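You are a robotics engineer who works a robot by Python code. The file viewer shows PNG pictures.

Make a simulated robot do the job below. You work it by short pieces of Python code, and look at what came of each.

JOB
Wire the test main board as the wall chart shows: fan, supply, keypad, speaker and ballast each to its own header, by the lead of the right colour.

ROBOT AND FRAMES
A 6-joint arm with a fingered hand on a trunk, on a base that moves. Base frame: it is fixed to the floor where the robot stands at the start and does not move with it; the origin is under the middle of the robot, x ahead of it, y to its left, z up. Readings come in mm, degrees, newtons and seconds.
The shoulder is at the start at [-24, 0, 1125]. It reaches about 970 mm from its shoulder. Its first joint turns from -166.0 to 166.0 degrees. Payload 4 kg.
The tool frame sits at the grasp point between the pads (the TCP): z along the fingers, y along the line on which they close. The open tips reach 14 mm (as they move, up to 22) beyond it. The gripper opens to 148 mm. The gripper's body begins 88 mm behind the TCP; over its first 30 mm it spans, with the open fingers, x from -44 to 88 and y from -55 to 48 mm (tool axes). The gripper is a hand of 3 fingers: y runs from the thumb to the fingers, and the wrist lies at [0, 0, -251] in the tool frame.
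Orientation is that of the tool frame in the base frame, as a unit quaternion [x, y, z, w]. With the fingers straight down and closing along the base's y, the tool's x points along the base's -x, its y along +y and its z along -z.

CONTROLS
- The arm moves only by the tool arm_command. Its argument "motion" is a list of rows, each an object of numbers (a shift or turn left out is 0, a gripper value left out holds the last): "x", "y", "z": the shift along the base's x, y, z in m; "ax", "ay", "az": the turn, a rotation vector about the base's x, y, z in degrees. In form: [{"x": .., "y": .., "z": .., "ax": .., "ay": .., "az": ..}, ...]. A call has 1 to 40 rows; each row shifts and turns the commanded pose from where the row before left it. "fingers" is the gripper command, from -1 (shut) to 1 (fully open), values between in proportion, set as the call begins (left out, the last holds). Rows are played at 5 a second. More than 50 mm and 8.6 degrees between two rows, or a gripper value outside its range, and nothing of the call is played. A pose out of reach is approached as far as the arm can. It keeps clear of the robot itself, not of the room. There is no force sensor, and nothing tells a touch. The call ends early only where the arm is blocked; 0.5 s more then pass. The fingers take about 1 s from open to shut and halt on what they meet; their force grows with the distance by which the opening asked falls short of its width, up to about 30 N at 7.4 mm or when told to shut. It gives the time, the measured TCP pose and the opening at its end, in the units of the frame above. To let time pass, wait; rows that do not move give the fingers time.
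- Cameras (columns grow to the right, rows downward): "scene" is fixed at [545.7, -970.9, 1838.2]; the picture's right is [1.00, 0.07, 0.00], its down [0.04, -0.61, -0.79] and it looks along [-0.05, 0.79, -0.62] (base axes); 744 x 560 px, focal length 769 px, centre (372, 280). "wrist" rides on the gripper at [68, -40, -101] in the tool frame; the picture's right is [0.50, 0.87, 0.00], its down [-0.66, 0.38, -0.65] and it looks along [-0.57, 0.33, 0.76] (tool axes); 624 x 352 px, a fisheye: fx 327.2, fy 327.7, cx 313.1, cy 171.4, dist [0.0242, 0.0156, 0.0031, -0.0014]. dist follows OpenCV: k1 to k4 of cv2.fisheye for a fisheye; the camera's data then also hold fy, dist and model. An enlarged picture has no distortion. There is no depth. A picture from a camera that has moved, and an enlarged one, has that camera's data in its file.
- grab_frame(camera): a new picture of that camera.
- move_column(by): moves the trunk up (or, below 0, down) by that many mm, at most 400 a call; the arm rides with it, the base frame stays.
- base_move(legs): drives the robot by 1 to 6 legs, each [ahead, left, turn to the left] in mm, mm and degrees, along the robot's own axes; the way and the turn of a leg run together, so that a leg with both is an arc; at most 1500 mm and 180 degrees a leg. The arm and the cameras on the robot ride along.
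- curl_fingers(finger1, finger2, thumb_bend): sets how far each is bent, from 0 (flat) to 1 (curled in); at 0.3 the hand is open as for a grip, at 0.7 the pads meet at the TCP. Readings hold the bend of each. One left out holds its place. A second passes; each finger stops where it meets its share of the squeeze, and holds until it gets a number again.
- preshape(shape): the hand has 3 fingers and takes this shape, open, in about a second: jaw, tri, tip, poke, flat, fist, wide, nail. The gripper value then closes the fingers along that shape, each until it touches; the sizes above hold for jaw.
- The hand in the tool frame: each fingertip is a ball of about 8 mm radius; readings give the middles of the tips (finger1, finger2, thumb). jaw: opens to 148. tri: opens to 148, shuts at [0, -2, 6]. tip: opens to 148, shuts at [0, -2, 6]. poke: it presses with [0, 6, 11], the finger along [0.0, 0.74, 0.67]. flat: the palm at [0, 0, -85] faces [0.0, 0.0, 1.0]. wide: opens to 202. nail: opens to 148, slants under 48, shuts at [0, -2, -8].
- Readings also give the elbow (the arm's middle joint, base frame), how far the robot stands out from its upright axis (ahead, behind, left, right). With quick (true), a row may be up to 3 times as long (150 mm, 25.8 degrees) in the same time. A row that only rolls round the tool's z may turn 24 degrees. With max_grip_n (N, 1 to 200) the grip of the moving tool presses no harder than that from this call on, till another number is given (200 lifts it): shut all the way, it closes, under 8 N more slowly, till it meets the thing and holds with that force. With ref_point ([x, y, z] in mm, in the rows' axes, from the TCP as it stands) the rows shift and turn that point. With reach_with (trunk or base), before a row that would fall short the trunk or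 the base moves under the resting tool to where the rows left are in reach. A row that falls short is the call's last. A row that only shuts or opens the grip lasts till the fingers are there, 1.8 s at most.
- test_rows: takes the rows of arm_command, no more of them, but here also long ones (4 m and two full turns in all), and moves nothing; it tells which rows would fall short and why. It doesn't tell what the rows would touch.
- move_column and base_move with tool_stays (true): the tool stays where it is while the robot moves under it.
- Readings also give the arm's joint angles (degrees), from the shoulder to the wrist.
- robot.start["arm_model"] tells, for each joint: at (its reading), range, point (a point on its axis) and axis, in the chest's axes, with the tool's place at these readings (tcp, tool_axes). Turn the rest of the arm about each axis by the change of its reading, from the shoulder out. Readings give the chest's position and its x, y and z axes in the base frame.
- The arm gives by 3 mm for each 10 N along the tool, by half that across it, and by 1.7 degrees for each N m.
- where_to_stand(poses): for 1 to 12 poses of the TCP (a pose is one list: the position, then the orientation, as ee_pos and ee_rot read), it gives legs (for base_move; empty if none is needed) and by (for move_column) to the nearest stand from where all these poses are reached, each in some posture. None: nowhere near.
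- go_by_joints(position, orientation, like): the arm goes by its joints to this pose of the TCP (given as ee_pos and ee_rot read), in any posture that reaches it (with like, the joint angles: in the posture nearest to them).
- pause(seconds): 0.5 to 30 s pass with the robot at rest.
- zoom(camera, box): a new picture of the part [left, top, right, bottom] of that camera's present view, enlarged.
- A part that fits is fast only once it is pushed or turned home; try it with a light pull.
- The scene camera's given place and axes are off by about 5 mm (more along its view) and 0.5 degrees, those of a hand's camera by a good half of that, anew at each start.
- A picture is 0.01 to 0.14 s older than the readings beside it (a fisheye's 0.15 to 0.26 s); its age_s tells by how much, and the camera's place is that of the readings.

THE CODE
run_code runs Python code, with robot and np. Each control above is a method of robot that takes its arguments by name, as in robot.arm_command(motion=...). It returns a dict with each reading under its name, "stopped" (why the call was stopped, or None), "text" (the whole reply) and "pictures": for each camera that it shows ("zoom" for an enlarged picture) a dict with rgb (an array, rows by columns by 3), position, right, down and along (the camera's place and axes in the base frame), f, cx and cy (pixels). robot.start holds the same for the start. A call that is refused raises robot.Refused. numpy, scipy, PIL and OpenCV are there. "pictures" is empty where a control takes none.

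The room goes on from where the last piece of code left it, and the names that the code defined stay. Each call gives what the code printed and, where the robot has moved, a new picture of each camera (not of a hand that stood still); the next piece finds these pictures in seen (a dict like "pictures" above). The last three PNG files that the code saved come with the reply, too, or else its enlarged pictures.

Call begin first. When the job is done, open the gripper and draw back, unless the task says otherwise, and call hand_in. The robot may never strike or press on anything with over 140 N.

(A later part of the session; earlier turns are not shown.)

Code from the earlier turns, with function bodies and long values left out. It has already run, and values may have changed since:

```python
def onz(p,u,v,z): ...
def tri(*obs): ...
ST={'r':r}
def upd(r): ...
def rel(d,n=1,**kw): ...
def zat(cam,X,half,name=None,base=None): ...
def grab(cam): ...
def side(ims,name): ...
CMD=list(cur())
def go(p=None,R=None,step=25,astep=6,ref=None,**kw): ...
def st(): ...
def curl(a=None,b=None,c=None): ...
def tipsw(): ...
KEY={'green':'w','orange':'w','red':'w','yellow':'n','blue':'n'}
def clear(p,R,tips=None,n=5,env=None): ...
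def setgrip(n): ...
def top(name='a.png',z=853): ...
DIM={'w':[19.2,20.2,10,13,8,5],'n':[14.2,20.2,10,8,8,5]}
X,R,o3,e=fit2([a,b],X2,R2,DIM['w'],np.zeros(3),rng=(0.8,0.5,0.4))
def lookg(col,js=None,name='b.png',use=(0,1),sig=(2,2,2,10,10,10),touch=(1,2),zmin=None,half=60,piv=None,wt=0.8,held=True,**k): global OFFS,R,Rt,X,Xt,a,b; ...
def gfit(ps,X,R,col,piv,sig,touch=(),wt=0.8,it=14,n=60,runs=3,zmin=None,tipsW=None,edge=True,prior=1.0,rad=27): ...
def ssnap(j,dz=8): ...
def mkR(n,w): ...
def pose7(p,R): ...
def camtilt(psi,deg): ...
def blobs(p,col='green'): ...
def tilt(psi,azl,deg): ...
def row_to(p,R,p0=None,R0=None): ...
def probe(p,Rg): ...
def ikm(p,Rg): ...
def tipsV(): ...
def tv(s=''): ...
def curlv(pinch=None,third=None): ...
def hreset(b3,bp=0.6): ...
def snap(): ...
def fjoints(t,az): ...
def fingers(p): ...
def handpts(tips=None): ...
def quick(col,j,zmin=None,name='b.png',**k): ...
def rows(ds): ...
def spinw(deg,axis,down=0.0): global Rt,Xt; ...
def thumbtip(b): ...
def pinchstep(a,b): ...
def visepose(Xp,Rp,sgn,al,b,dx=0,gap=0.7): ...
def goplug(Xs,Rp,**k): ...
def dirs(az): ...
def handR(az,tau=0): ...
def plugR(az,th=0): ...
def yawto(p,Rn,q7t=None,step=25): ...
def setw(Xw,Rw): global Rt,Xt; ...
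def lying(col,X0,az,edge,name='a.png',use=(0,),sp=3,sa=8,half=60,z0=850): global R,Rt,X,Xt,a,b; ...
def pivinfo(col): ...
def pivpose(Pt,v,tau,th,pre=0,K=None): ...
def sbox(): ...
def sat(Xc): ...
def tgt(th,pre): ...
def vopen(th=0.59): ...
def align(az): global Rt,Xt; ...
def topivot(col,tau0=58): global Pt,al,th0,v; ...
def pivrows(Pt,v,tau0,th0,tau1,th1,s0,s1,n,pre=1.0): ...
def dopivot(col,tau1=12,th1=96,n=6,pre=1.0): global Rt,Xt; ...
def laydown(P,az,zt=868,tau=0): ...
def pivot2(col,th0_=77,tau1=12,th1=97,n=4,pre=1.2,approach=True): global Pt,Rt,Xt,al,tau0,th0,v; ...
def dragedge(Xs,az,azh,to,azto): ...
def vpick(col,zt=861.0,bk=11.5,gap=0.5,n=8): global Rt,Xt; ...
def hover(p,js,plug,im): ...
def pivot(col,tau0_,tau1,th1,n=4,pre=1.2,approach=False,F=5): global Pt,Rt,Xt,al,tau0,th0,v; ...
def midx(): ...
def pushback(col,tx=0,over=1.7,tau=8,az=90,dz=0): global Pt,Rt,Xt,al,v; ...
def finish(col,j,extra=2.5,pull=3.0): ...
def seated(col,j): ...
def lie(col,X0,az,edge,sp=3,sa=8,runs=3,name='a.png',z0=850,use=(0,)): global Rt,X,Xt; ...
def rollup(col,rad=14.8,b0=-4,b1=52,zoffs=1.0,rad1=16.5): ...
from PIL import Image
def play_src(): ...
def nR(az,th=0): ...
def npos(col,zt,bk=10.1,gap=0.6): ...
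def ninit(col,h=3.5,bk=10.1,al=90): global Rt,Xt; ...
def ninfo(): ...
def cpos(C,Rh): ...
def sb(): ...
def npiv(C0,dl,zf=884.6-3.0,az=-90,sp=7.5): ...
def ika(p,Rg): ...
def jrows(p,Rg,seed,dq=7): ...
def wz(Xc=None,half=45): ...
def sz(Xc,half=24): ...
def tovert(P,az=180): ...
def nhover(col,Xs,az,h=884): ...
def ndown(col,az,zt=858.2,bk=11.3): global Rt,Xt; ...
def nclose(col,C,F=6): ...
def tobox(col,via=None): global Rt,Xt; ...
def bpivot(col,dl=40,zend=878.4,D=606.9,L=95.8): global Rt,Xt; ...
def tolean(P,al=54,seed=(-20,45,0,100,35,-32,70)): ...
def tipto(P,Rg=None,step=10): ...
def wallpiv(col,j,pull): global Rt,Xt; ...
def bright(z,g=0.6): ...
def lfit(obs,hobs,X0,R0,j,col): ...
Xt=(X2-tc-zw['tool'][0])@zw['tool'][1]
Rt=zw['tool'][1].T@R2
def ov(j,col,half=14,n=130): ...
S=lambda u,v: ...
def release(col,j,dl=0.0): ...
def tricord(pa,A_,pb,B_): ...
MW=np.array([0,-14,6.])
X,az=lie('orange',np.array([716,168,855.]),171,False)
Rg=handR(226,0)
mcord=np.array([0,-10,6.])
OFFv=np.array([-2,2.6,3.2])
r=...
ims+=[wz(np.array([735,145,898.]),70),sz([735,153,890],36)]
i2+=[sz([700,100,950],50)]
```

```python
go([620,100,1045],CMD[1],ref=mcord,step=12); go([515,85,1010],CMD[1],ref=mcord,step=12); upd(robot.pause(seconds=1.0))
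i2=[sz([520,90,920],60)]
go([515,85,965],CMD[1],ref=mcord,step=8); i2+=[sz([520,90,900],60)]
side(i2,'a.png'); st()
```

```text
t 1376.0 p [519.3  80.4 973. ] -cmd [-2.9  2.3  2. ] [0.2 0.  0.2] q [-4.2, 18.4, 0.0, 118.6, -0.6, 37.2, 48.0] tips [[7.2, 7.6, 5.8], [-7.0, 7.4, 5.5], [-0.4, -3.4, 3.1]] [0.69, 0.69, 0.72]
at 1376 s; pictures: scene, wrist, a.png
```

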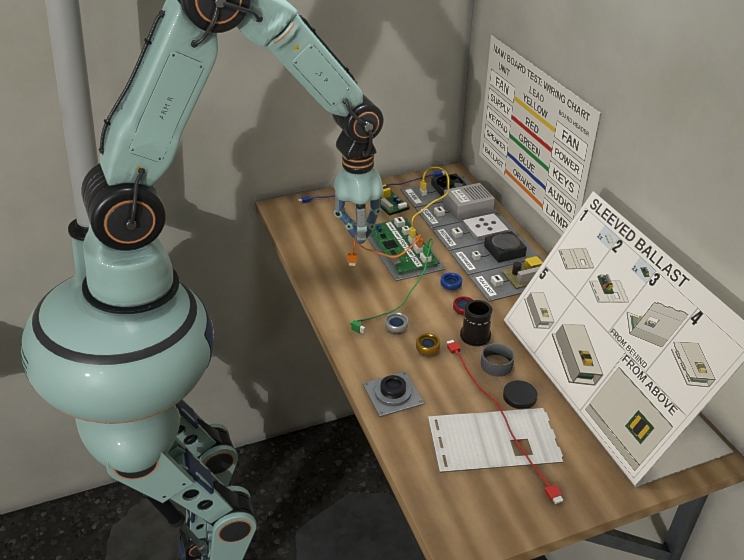

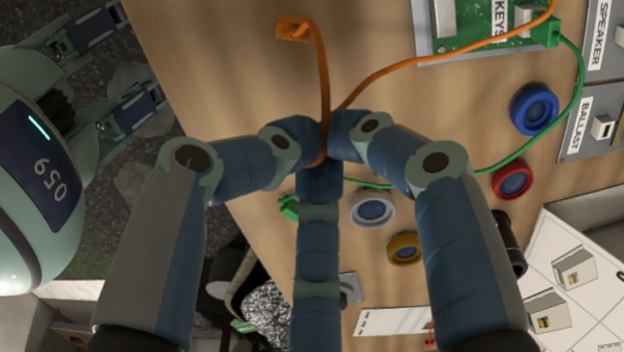

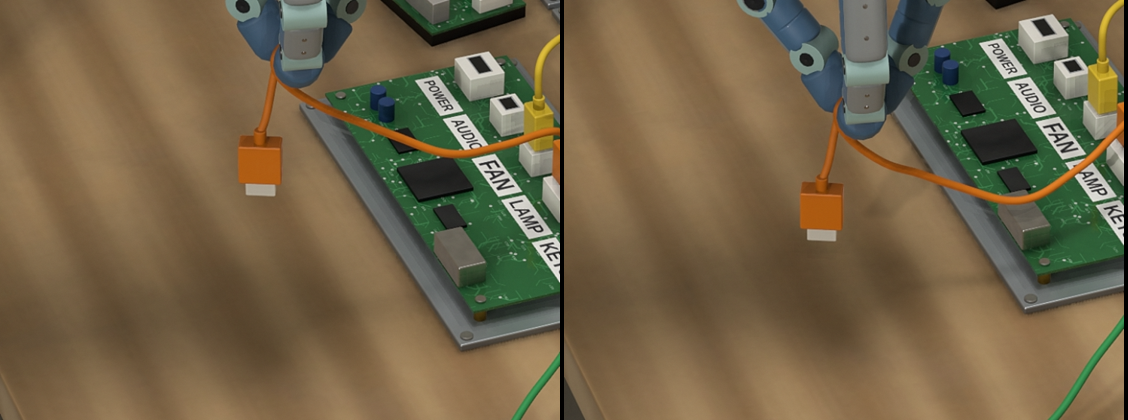

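```python
s_=grab('scene'); w_=grab('wrist'); Pm,e_=tri((s_,351.5,258.5),(w_,292,28)); print(Pm,e_)
h=Pm[2]-18-850; a_=dirs(62)[0]
P0=CMD[0]+CMD[1]@mcord
go(P0-[0,0,h],CMD[1],ref=mcord,step=6); i2=[sz(Pm*[1,1,0]+[0,0,880],45)]
P1=P0-[0,0,h]
go(P1+a_*22-[0,0,14],CMD[1],ref=mcord,step=5); i2+=[sz(Pm*[1,1,0]+[0,0,880],45)]
go(P1+a_*42-[0,0,40],CMD[1],ref=mcord,step=6); i2+=[sz(Pm*[1,1,0]+[0,0,880],45)]
side(i2,'a.png'); print(CMD[0]+CMD[1]@mcord)
```

```text
[513.2 108.8 890.3] [0.7 0.7]
[534.7 122.1 902.7]
at 1381 s; pictures: scene, wrist, a.png
```

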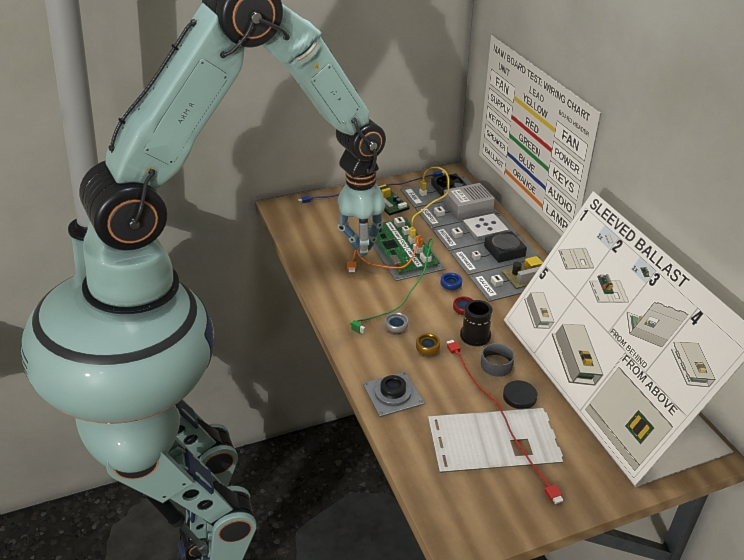

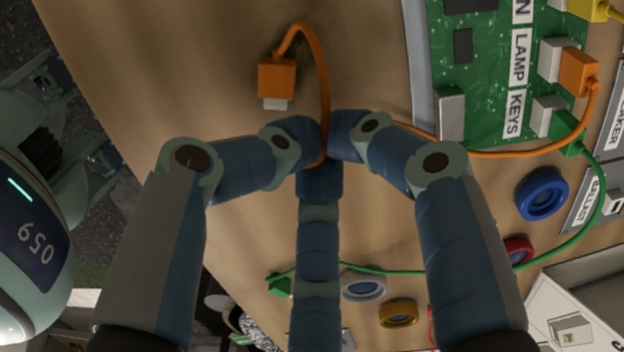

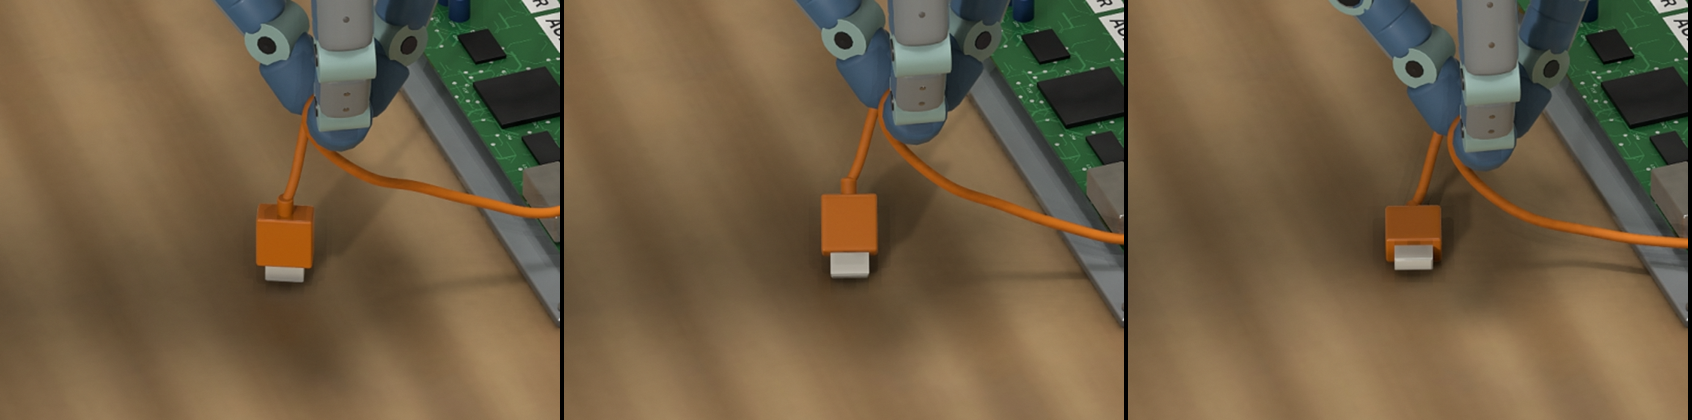

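```python
go([565,165,878],handR(190,0),ref=mcord,step=8); curl(0.66,0.66,0.55); curl(0.70,0.70,0.55); rel([0,0,45],3)
top('a.png'); st()
```

```text
t 1386.8 p [564.1 155.3 933.4] -cmd [-2.7  0.1  4.4] [0.3 0.3 0.5] q [-12.9, 29.1, 0.0, 108.2, -1.8, 37.2, 93.5] tips [[7.5, 4.0, 6.6], [-7.1, 4.0, 6.7], [0.3, -36.3, 6.2]] [0.7, 0.69, 0.55]
at 1387 s; pictures: scene, wrist, a.png
```

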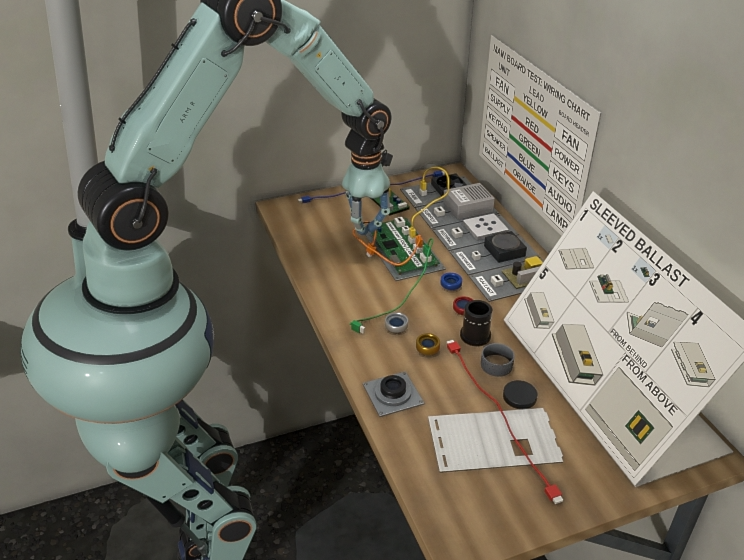

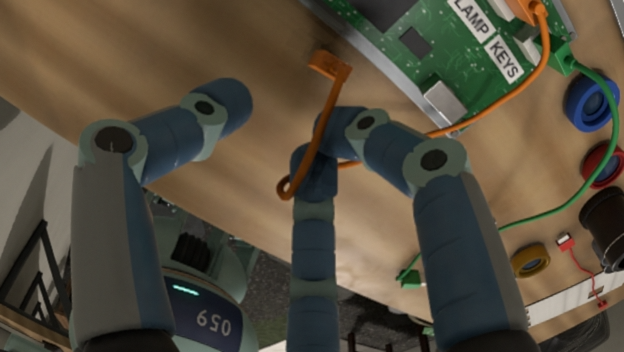

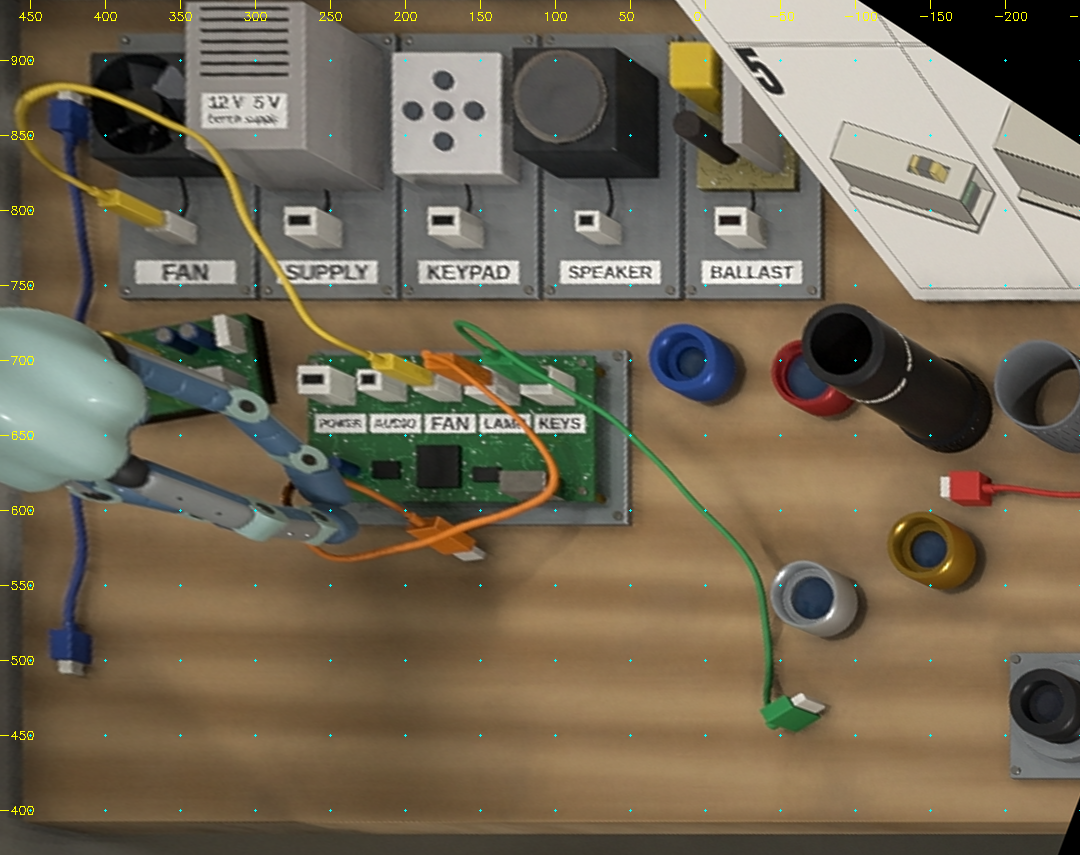

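```python
rel([0,0,12],2); rel([-62,-10,0],6); upd(robot.pause(seconds=0.6)); i2=[sz([520,140,885],45)]
rel([0,0,-13],3); rel([20,0,-12],4); i2+=[sz([520,140,885],45)]
rel([20,0,-28],5); i2+=[sz([520,140,885],45)]
side(i2,'a.png'); st()
```

```text
t 1393.4 p [540.8 146.7 892.6] -cmd [-4.   1.6  4.6] [0.2 0.3 0.4] q [-12.3, 31.6, 0.0, 113.3, -2.0, 29.7, 93.2] tips [[7.5, 4.0, 6.6], [-7.1, 4.0, 6.7], [0.3, -36.3, 6.2]] [0.7, 0.69, 0.55]
at 1393 s; pictures: scene, wrist, a.png
```

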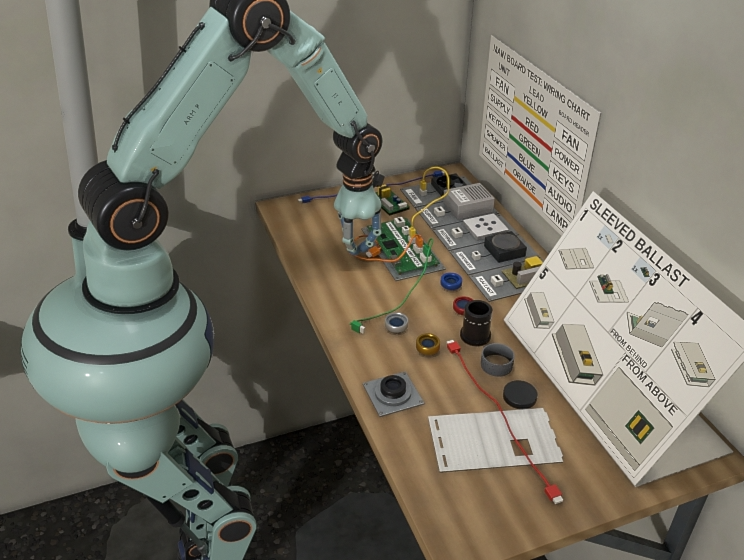

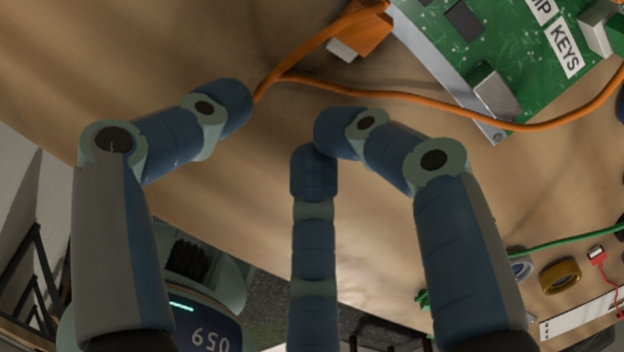

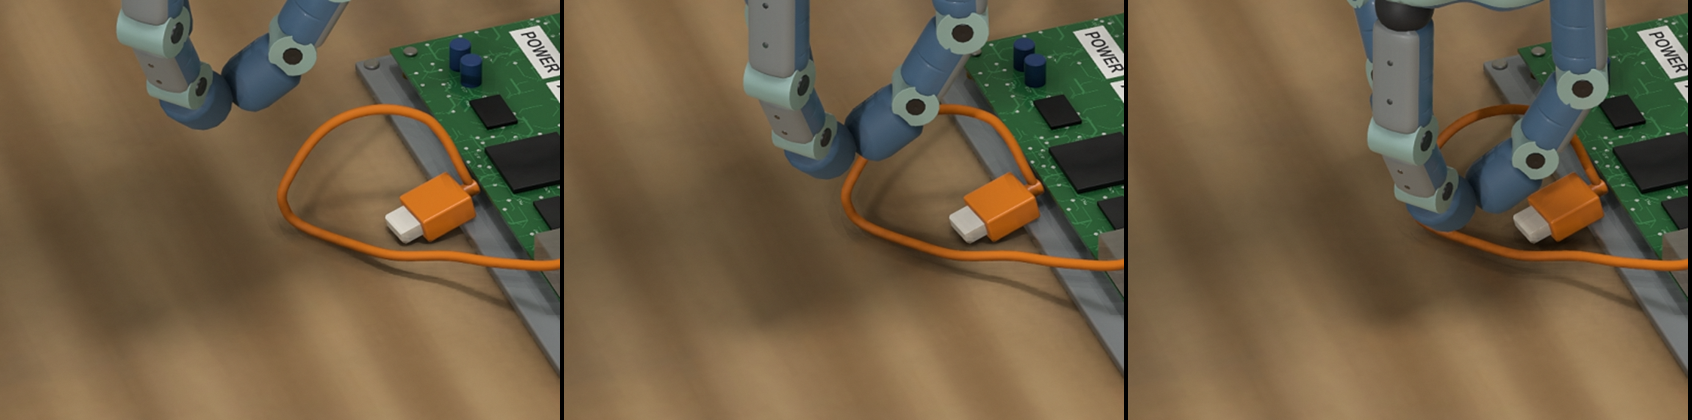

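```python
Xo=onz(seen['scene'],0,0,857) if False else None
zs=zat('scene',np.array([575,150,856.]),22); Image.fromarray(zs['rgb']).save('b.png')
rel([0,0,12],2); OFF=np.array([-2.4,2.4,3.0])
go(np.array([575,148,890])-OFF,handR(195,0),ref=MW,step=10)
setw(np.array([570,146,855.5]),nR(195,8)); lookg('orange',sig=(4,1,4,4,10,4),runs=3,held=False,name='a.png'); st()
```

```text
gfit [(324.1, 0.0, 0.0), (323.7, 0.1, 0.5), (323.2, 0.1, 0.6)] (567.7, 556.8, array([99.9, 57.6]))
plug [570.7 157.2 858.2] nose [-0.996, -0.087, -0.011] wid [-0.087, 0.996, -0.021] offs [ 0.9 -0.2  0.1]
alpha 86.4 nx -79.5 tips in plug [[-27.7, -31.4, -13.3], [-30.4, -31.4, 1.1], [10.6, -32.9, 1.1]]
t 1395.4 p [577.7 133.4 896.7] -cmd [-3.3  1.3  3.7] [ 0.1 -0.   0.5] q [-9.9, 34.0, 0.0, 106.6, -1.7, 33.7, 85.4] tips [[7.5, 4.0, 6.6], [-7.1, 4.0, 6.7], [0.3, -36.3, 6.2]] [0.7, 0.69, 0.55]
at 1395 s; pictures: scene, wrist, b.png, a.png
```

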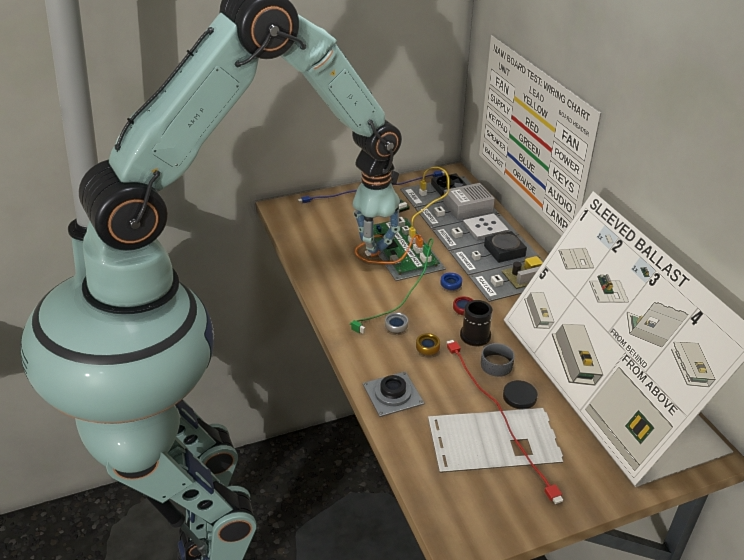

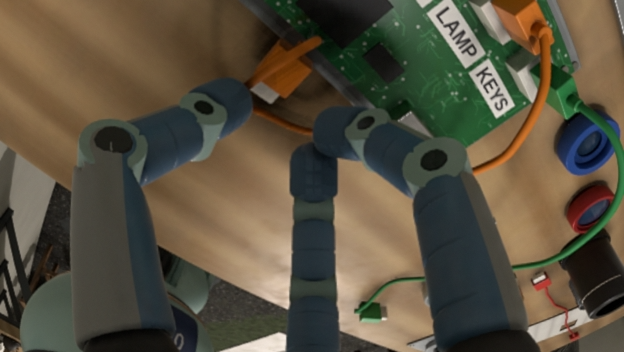

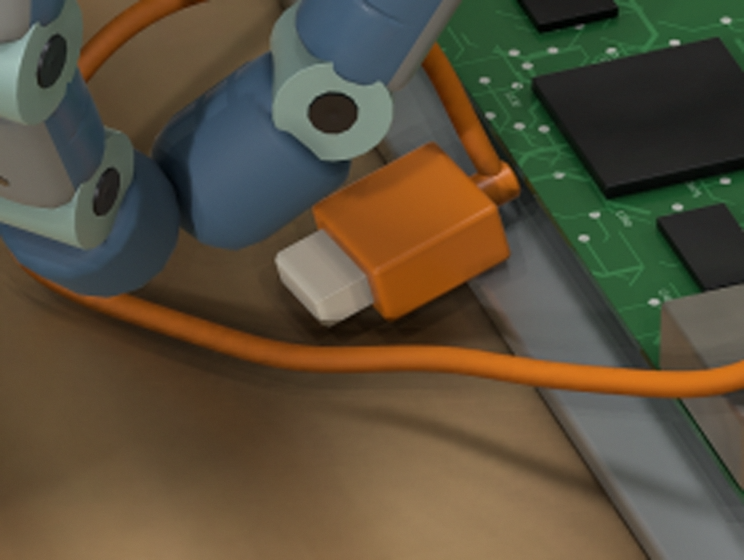

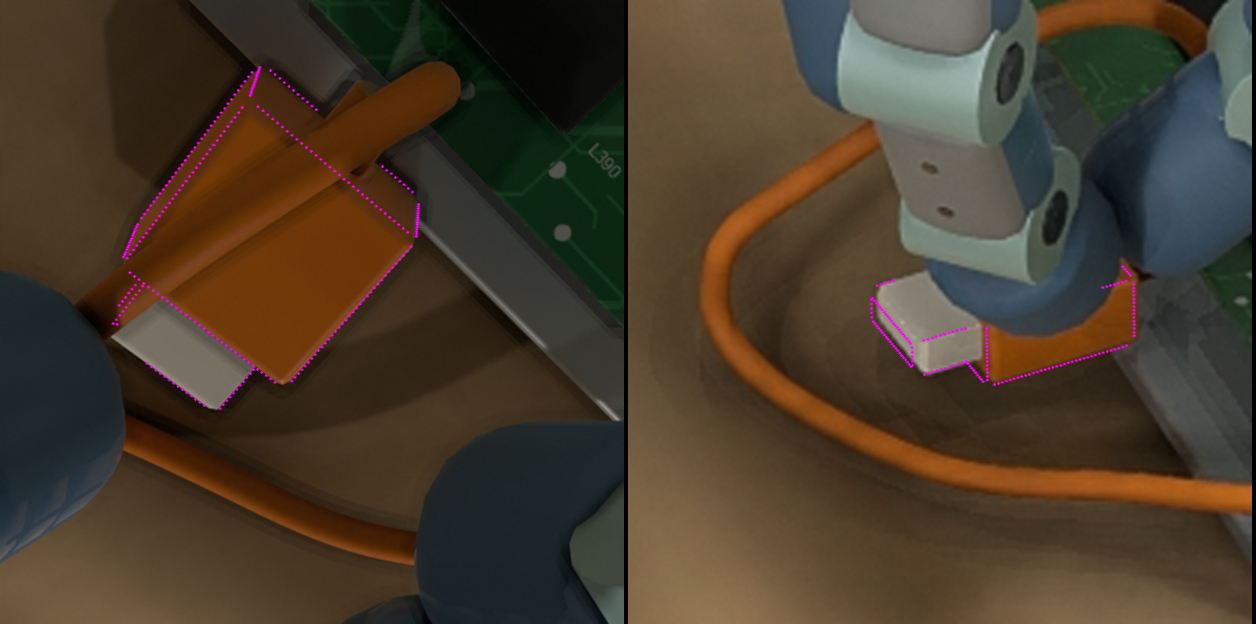

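```python
Xo,Ro=X.copy(),R.copy()
rel([0,-30,14],3)
zs=zat('scene',np.array([565,160,870.]),30); zw=grab('wrist')
Image.fromarray(zs['rgb']).save('a.png'); Image.fromarray(bright(zw,0.7)).resize((1248,704),Image.BICUBIC).save('b.png')
```

```text
at 1397 s; pictures: scene, wrist, a.png, b.png
```

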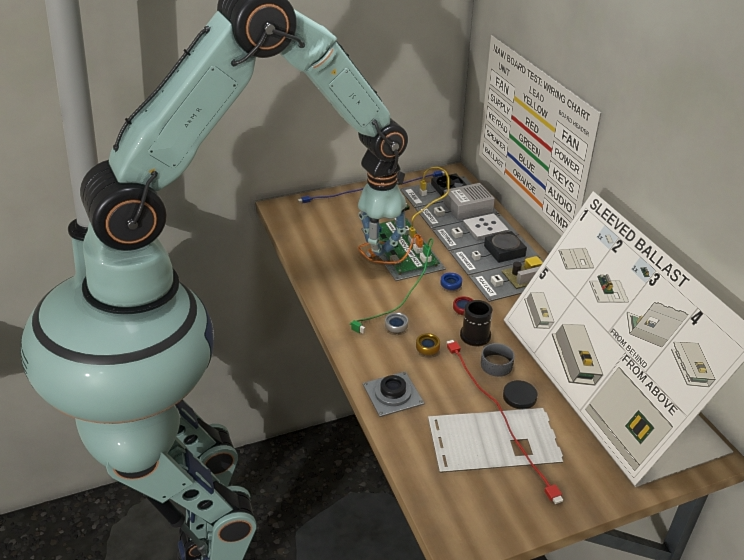

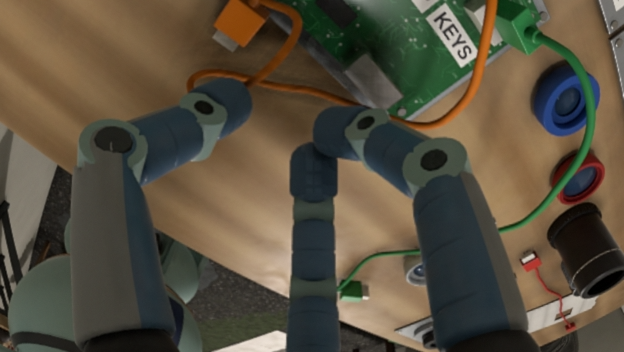

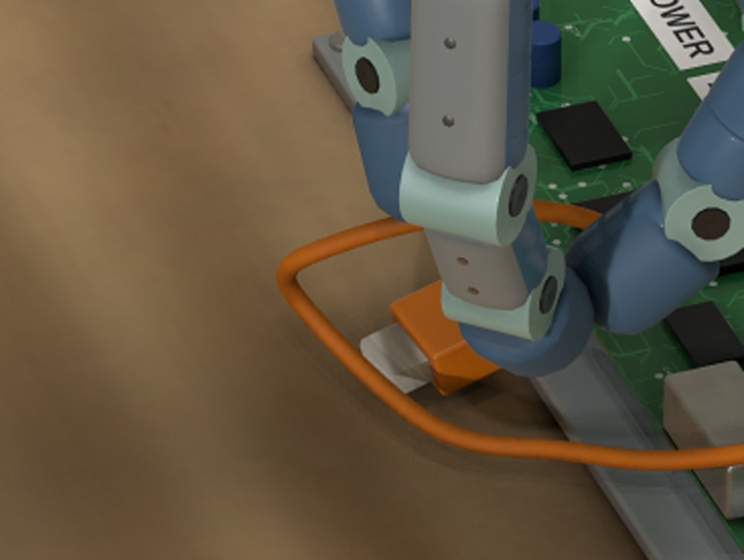

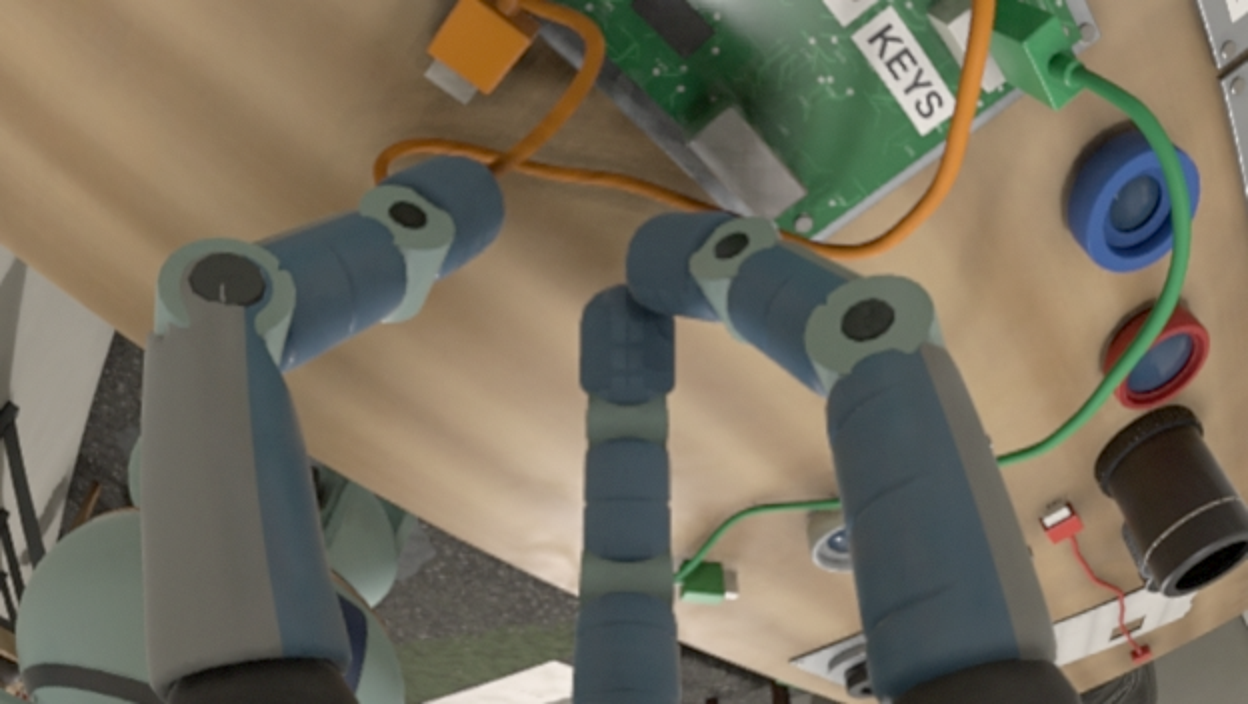

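```python
Rg=handR(185,0)
go(np.array([570,90,908])-OFF,Rg,ref=MW,step=10); go(np.array([568,90,884])-OFF,Rg,ref=MW,step=8); i2=[sz([565,140,875],36)]
go(np.array([574,125,881])-OFF,Rg,ref=MW,step=6); i2+=[sz([565,140,875],36)]
go(np.array([580,159,879])-OFF,Rg,ref=MW,step=6); i2+=[sz([565,140,875],36)]; side(i2,'b.png')
setw(Xo,Ro); lookg('orange',sig=(4,1,4,4,10,4),runs=3,held=False,name='a.png'); st()
```

```text
gfit [(265.7, 0.0, 0.0), (263.0, 0.1, 1.0), (259.6, 0.6, 1.6)] (453.7, 453.1, array([79.9, 50.2]))
plug [570.9 161.6 855. ] nose [-0.946, -0.286, -0.155] wid [-0.279, 0.958, -0.065] offs [ 0.1 -0.2 -0.2]
alpha -51.1 nx -75.9 tips in plug [[-24.5, -21.6, -14.6], [-21.9, -23.9, -0.4], [16.3, -24.6, -15.4]]
t 1402.1 p [579.9 145.7 887. ] -cmd [-3.7  3.   5. ] [ 0.1 -0.   0.9] q [-11.3, 35.6, 0.0, 105.8, -1.9, 32.8, 96.8] tips [[7.5, 4.0, 6.6], [-7.1, 4.0, 6.7], [0.3, -36.3, 6.2]] [0.7, 0.69, 0.55]
at 1402 s; pictures: scene, wrist, b.png, a.png
```

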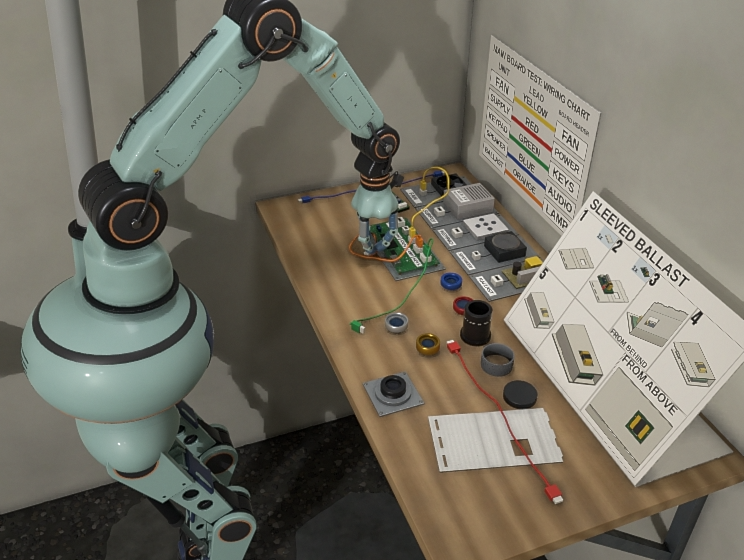

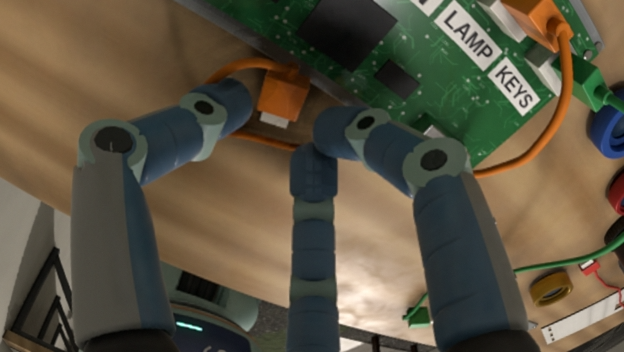

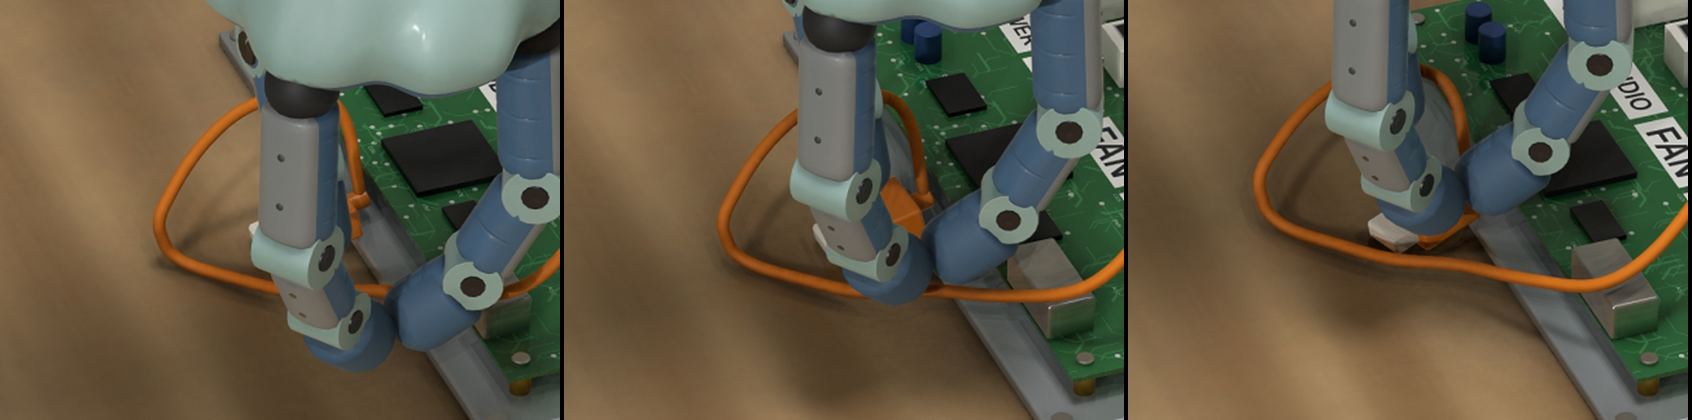

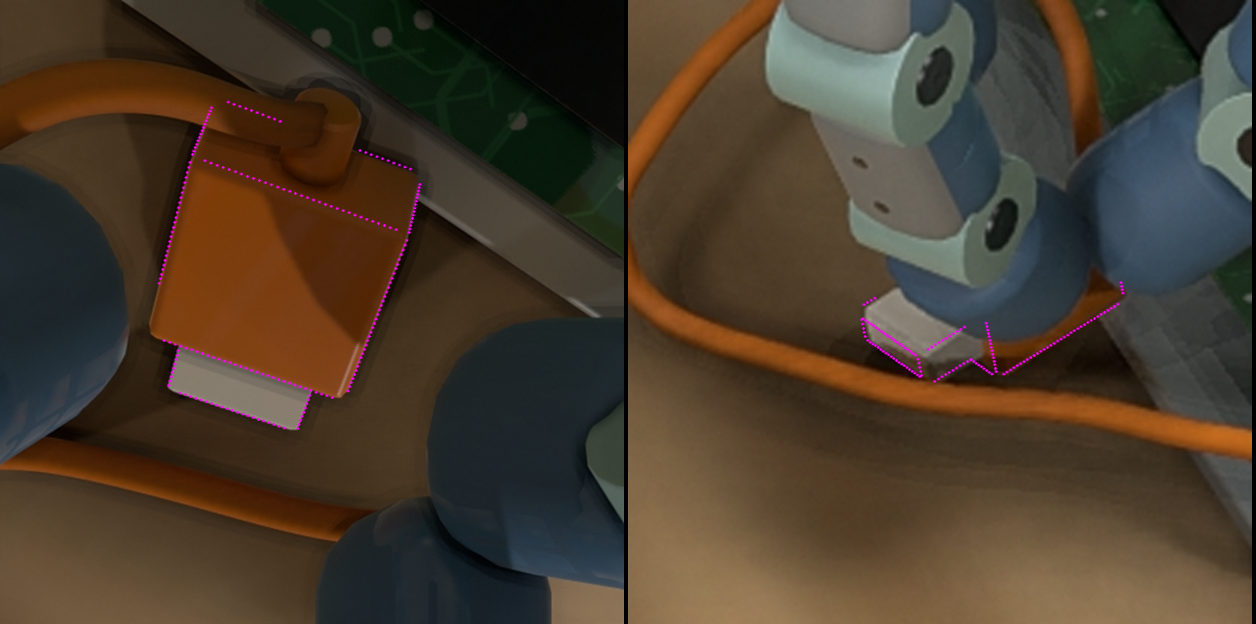

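```python
def ndown2(col,h=4.8,bk=11.3):
    global Xt,Rt
    hw=DIM[KEY[col]][0]/2; Xw=CMD[0]+CMD[1]@Xt; Rw=CMD[1]@Rt; az=np.degrees(np.arctan2(Rw[1,2],Rw[0,2])); th=np.degrees(np.arcsin(-Rw[2,2])); Rg=handR(az,th); Rp=nR(az,th)
    C=Xw-bk*Rp[:,2]-h*Rp[:,1]; m=np.array([0,4.3-8.5-hw-1.5,6]); print('C',C,az,th,clear(C+OFF-Rg@m,Rg,n=3))
    go(C+[0,0,13],Rg,ref=m,step=6); curl(None,None,0.595 if hw<8 else 0.567)
    go(C,Rg,ref=m,step=4); Xt,Rt=(Xw-CMD[0])@CMD[1],CMD[1].T@Rw; print(ST['r']['fingertips'],tipsw()[:,2]); return C
C=ndown2('orange'); lookg('orange',sig=(1.5,1.5,1.5,4,4,4),runs=2,held=False); ninfo()
```

```text
C [584.6 161.3 856.7] -163.89939084463006 8.828813072321505 [('f1.0', 'pcb', -6.9), ('f1.0', 'base', -1.2), ('f2.0', 'table', -0.5)]
[[4.7, 2.7, 5.1], [-8.6, 4.8, 7.2], [0.4, -33.7, 5.8]] [863.2 859.1 861.9]
gfit [(226.8, 0.0, 0.0), (219.9, 0.1, 1.6)] (503.0, 491.8, array([65. , 14.9]))
plug [571.5 159.6 856.1] nose [-0.908, -0.391, -0.149] wid [-0.345, 0.901, -0.263] offs [-0.1  0.2  0.3]
alpha -91.1 nx -83.2 tips in plug [[-20.0, -0.6, -13.1], [-20.0, 1.6, 0.3], [15.7, -9.0, -13.1]]
tips in plug (nominal) [[-22.0, 0.9, -15.8], [-20.3, 0.5, -0.7], [15.9, -8.3, -12.8]] alpha 90.1 x in tool [-0.1 -1.   0.2]
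at 1405 s; pictures: scene, wrist, b.png
```

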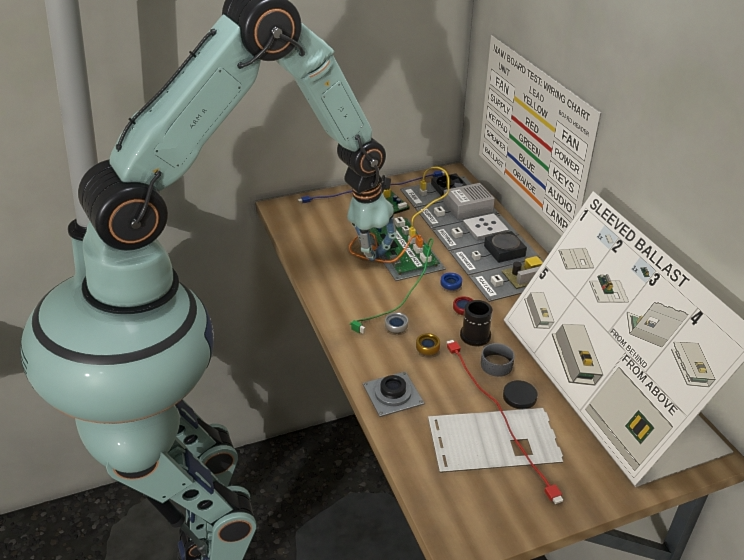

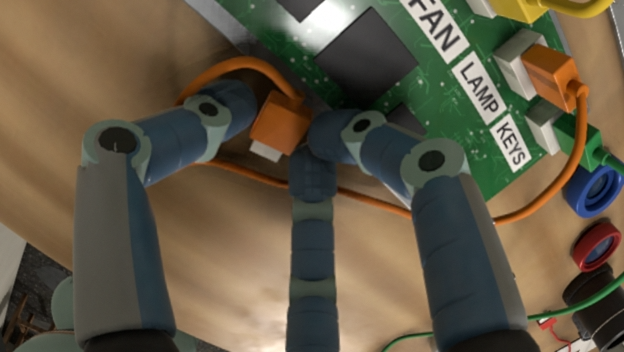

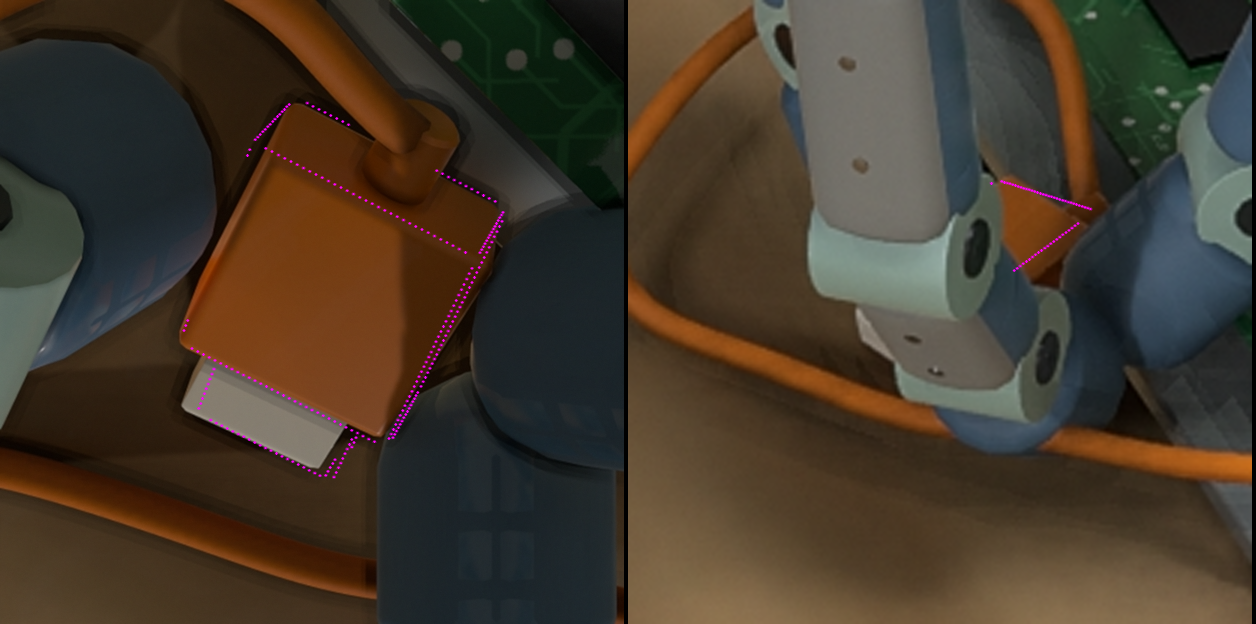

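```python
rel([-1.5,0,1.0]); setgrip(6); r=curl(0.70,0.70,0.75); print(r['fingertips'],r['bend'])
rel([-3,0,10],2); ims=[snap()]
mw=np.array([0,-12,6.]); go([515,165,872],handR(200,0),ref=mw,step=8); ims+=[snap()]; side(ims+[sz([530,150,875],40)],'a.png')
ninit('orange',h=3,bk=9); lookg('orange',sig=(2,2,2,6,6,8),runs=3); ninfo(); st()
```

```text
[[5.6, 4.3, 5.1], [-7.9, 4.9, 6.1], [0.3, -27.6, 9.2]] [0.7, 0.69, 0.62]
gfit [(162.9, 0.0, 0.0), (145.0, 0.5, 2.5), (136.1, 0.9, 8.4)] (341.9, 325.0, array([59. ,  7.6]))
plug [504.8 167.1 875.1] nose [-0.889, -0.456, 0.038] wid [-0.451, 0.862, -0.232] offs [ 0.  -0.2 -0.3]
alpha -107.7 nx -83.1 tips in plug [[-18.9, 3.0, -9.8], [-17.1, 2.9, 3.6], [12.4, -0.8, -8.3]]
tips in plug (nominal) [[-20.4, 3.8, -11.7], [-18.5, 3.9, 3.4], [11.8, -3.4, -7.9]] alpha 92.1 x in tool [-0.1 -1.   0.2]
t 1411.1 p [515.2 155.5 880.9] -cmd [-3.9  1.8  2.9] [0.2 0.2 0.5] q [-14.1, 30.9, 0.0, 118.0, -2.6, 25.6, 85.6] tips [[5.6, 3.3, 5.5], [-7.9, 3.1, 5.3], [0.3, -27.6, 9.2]] [0.71, 0.7, 0.62]
at 1411 s; pictures: scene, wrist, a.png, b.png
```

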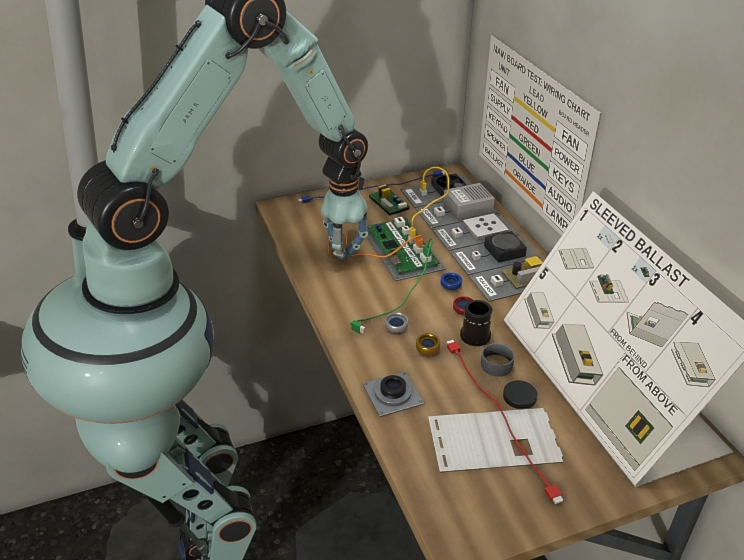

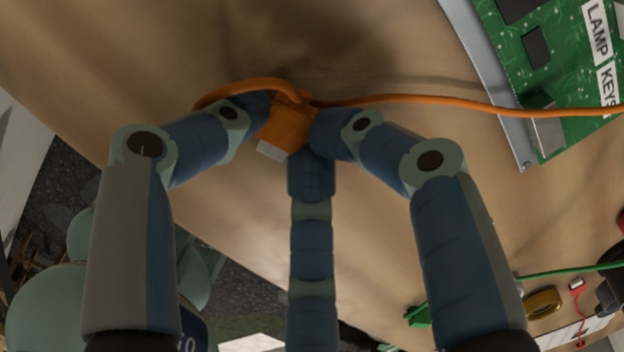

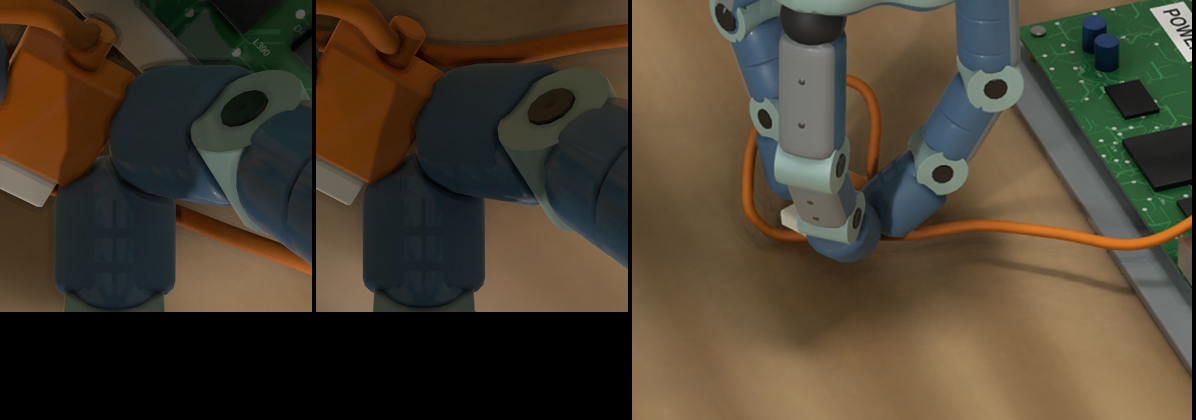

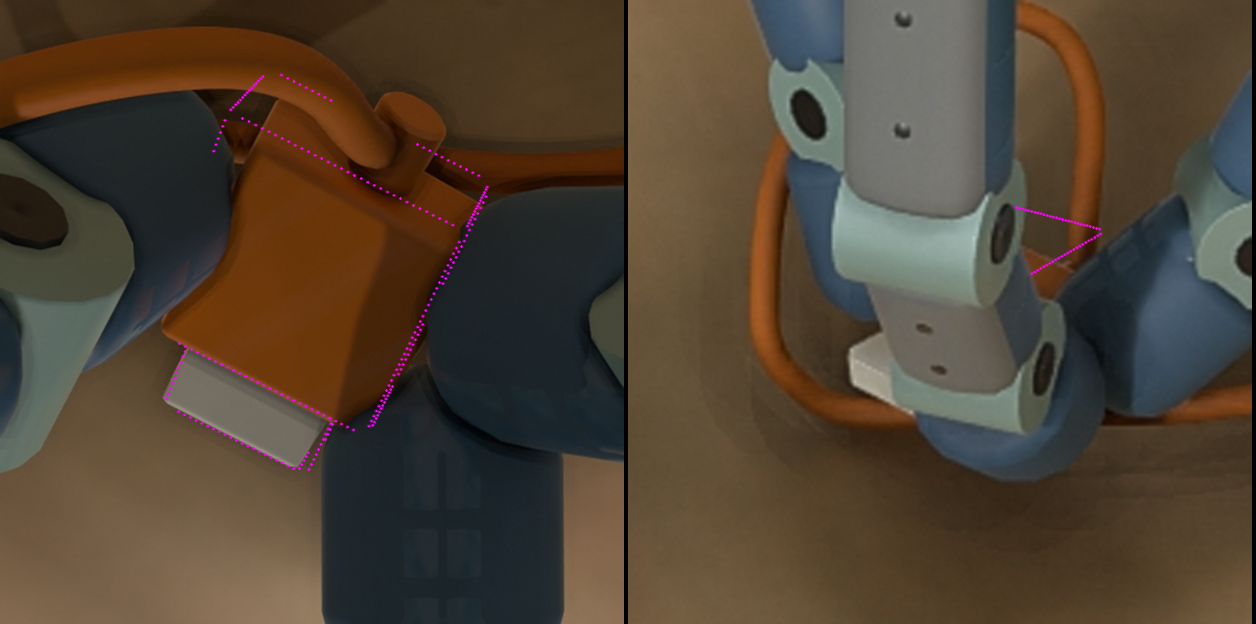

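```python
go([510,170,985],handR(200,0),ref=mw,step=12); i2=[sz([540,150,950],60)]
go([490,185,1010],handR(200,0),ref=mw,step=8); i2+=[sz([540,150,970],60)]; side(i2,'a.png')
ninit('orange',h=5,bk=11.3); lookg('orange',sig=(1.5,1.5,1.5,4,4,5),runs=3); ninfo(); st()
```

```text
gfit [(158.9, 0.0, 0.0), (157.7, 1.4, 6.2), (156.4, 0.5, 2.3)] (340.1, 310.5, array([56.6, 14.1]))
plug [ 476.1  185.  1008.8] nose [-0.931, -0.362, 0.049] wid [-0.366, 0.919, -0.146] offs [ 0.5 -0.1  0.1]
alpha -164.6 nx -87.2 tips in plug [[-17.7, -5.2, -15.9], [-17.3, -4.8, -2.4], [14.7, -5.9, -10.7]]
tips in plug (nominal) [[-19.1, -4.6, -17.9], [-18.8, -3.9, -2.7], [14.2, -8.8, -10.8]] alpha 92.7 x in tool [-0.  -1.   0.1]
t 1414.8 p [ 490.6  175.4 1021.1] -cmd [-3.5  1.7  5.1] [0.2 0.2 0.5] q [-18.2, 12.3, 0.0, 118.4, -2.2, 43.9, 88.9] tips [[5.6, 3.3, 5.5], [-7.9, 3.1, 5.3], [-0.2, -28.8, 9.4]] [0.71, 0.7, 0.62]
at 1415 s; pictures: scene, wrist, a.png, b.png
```

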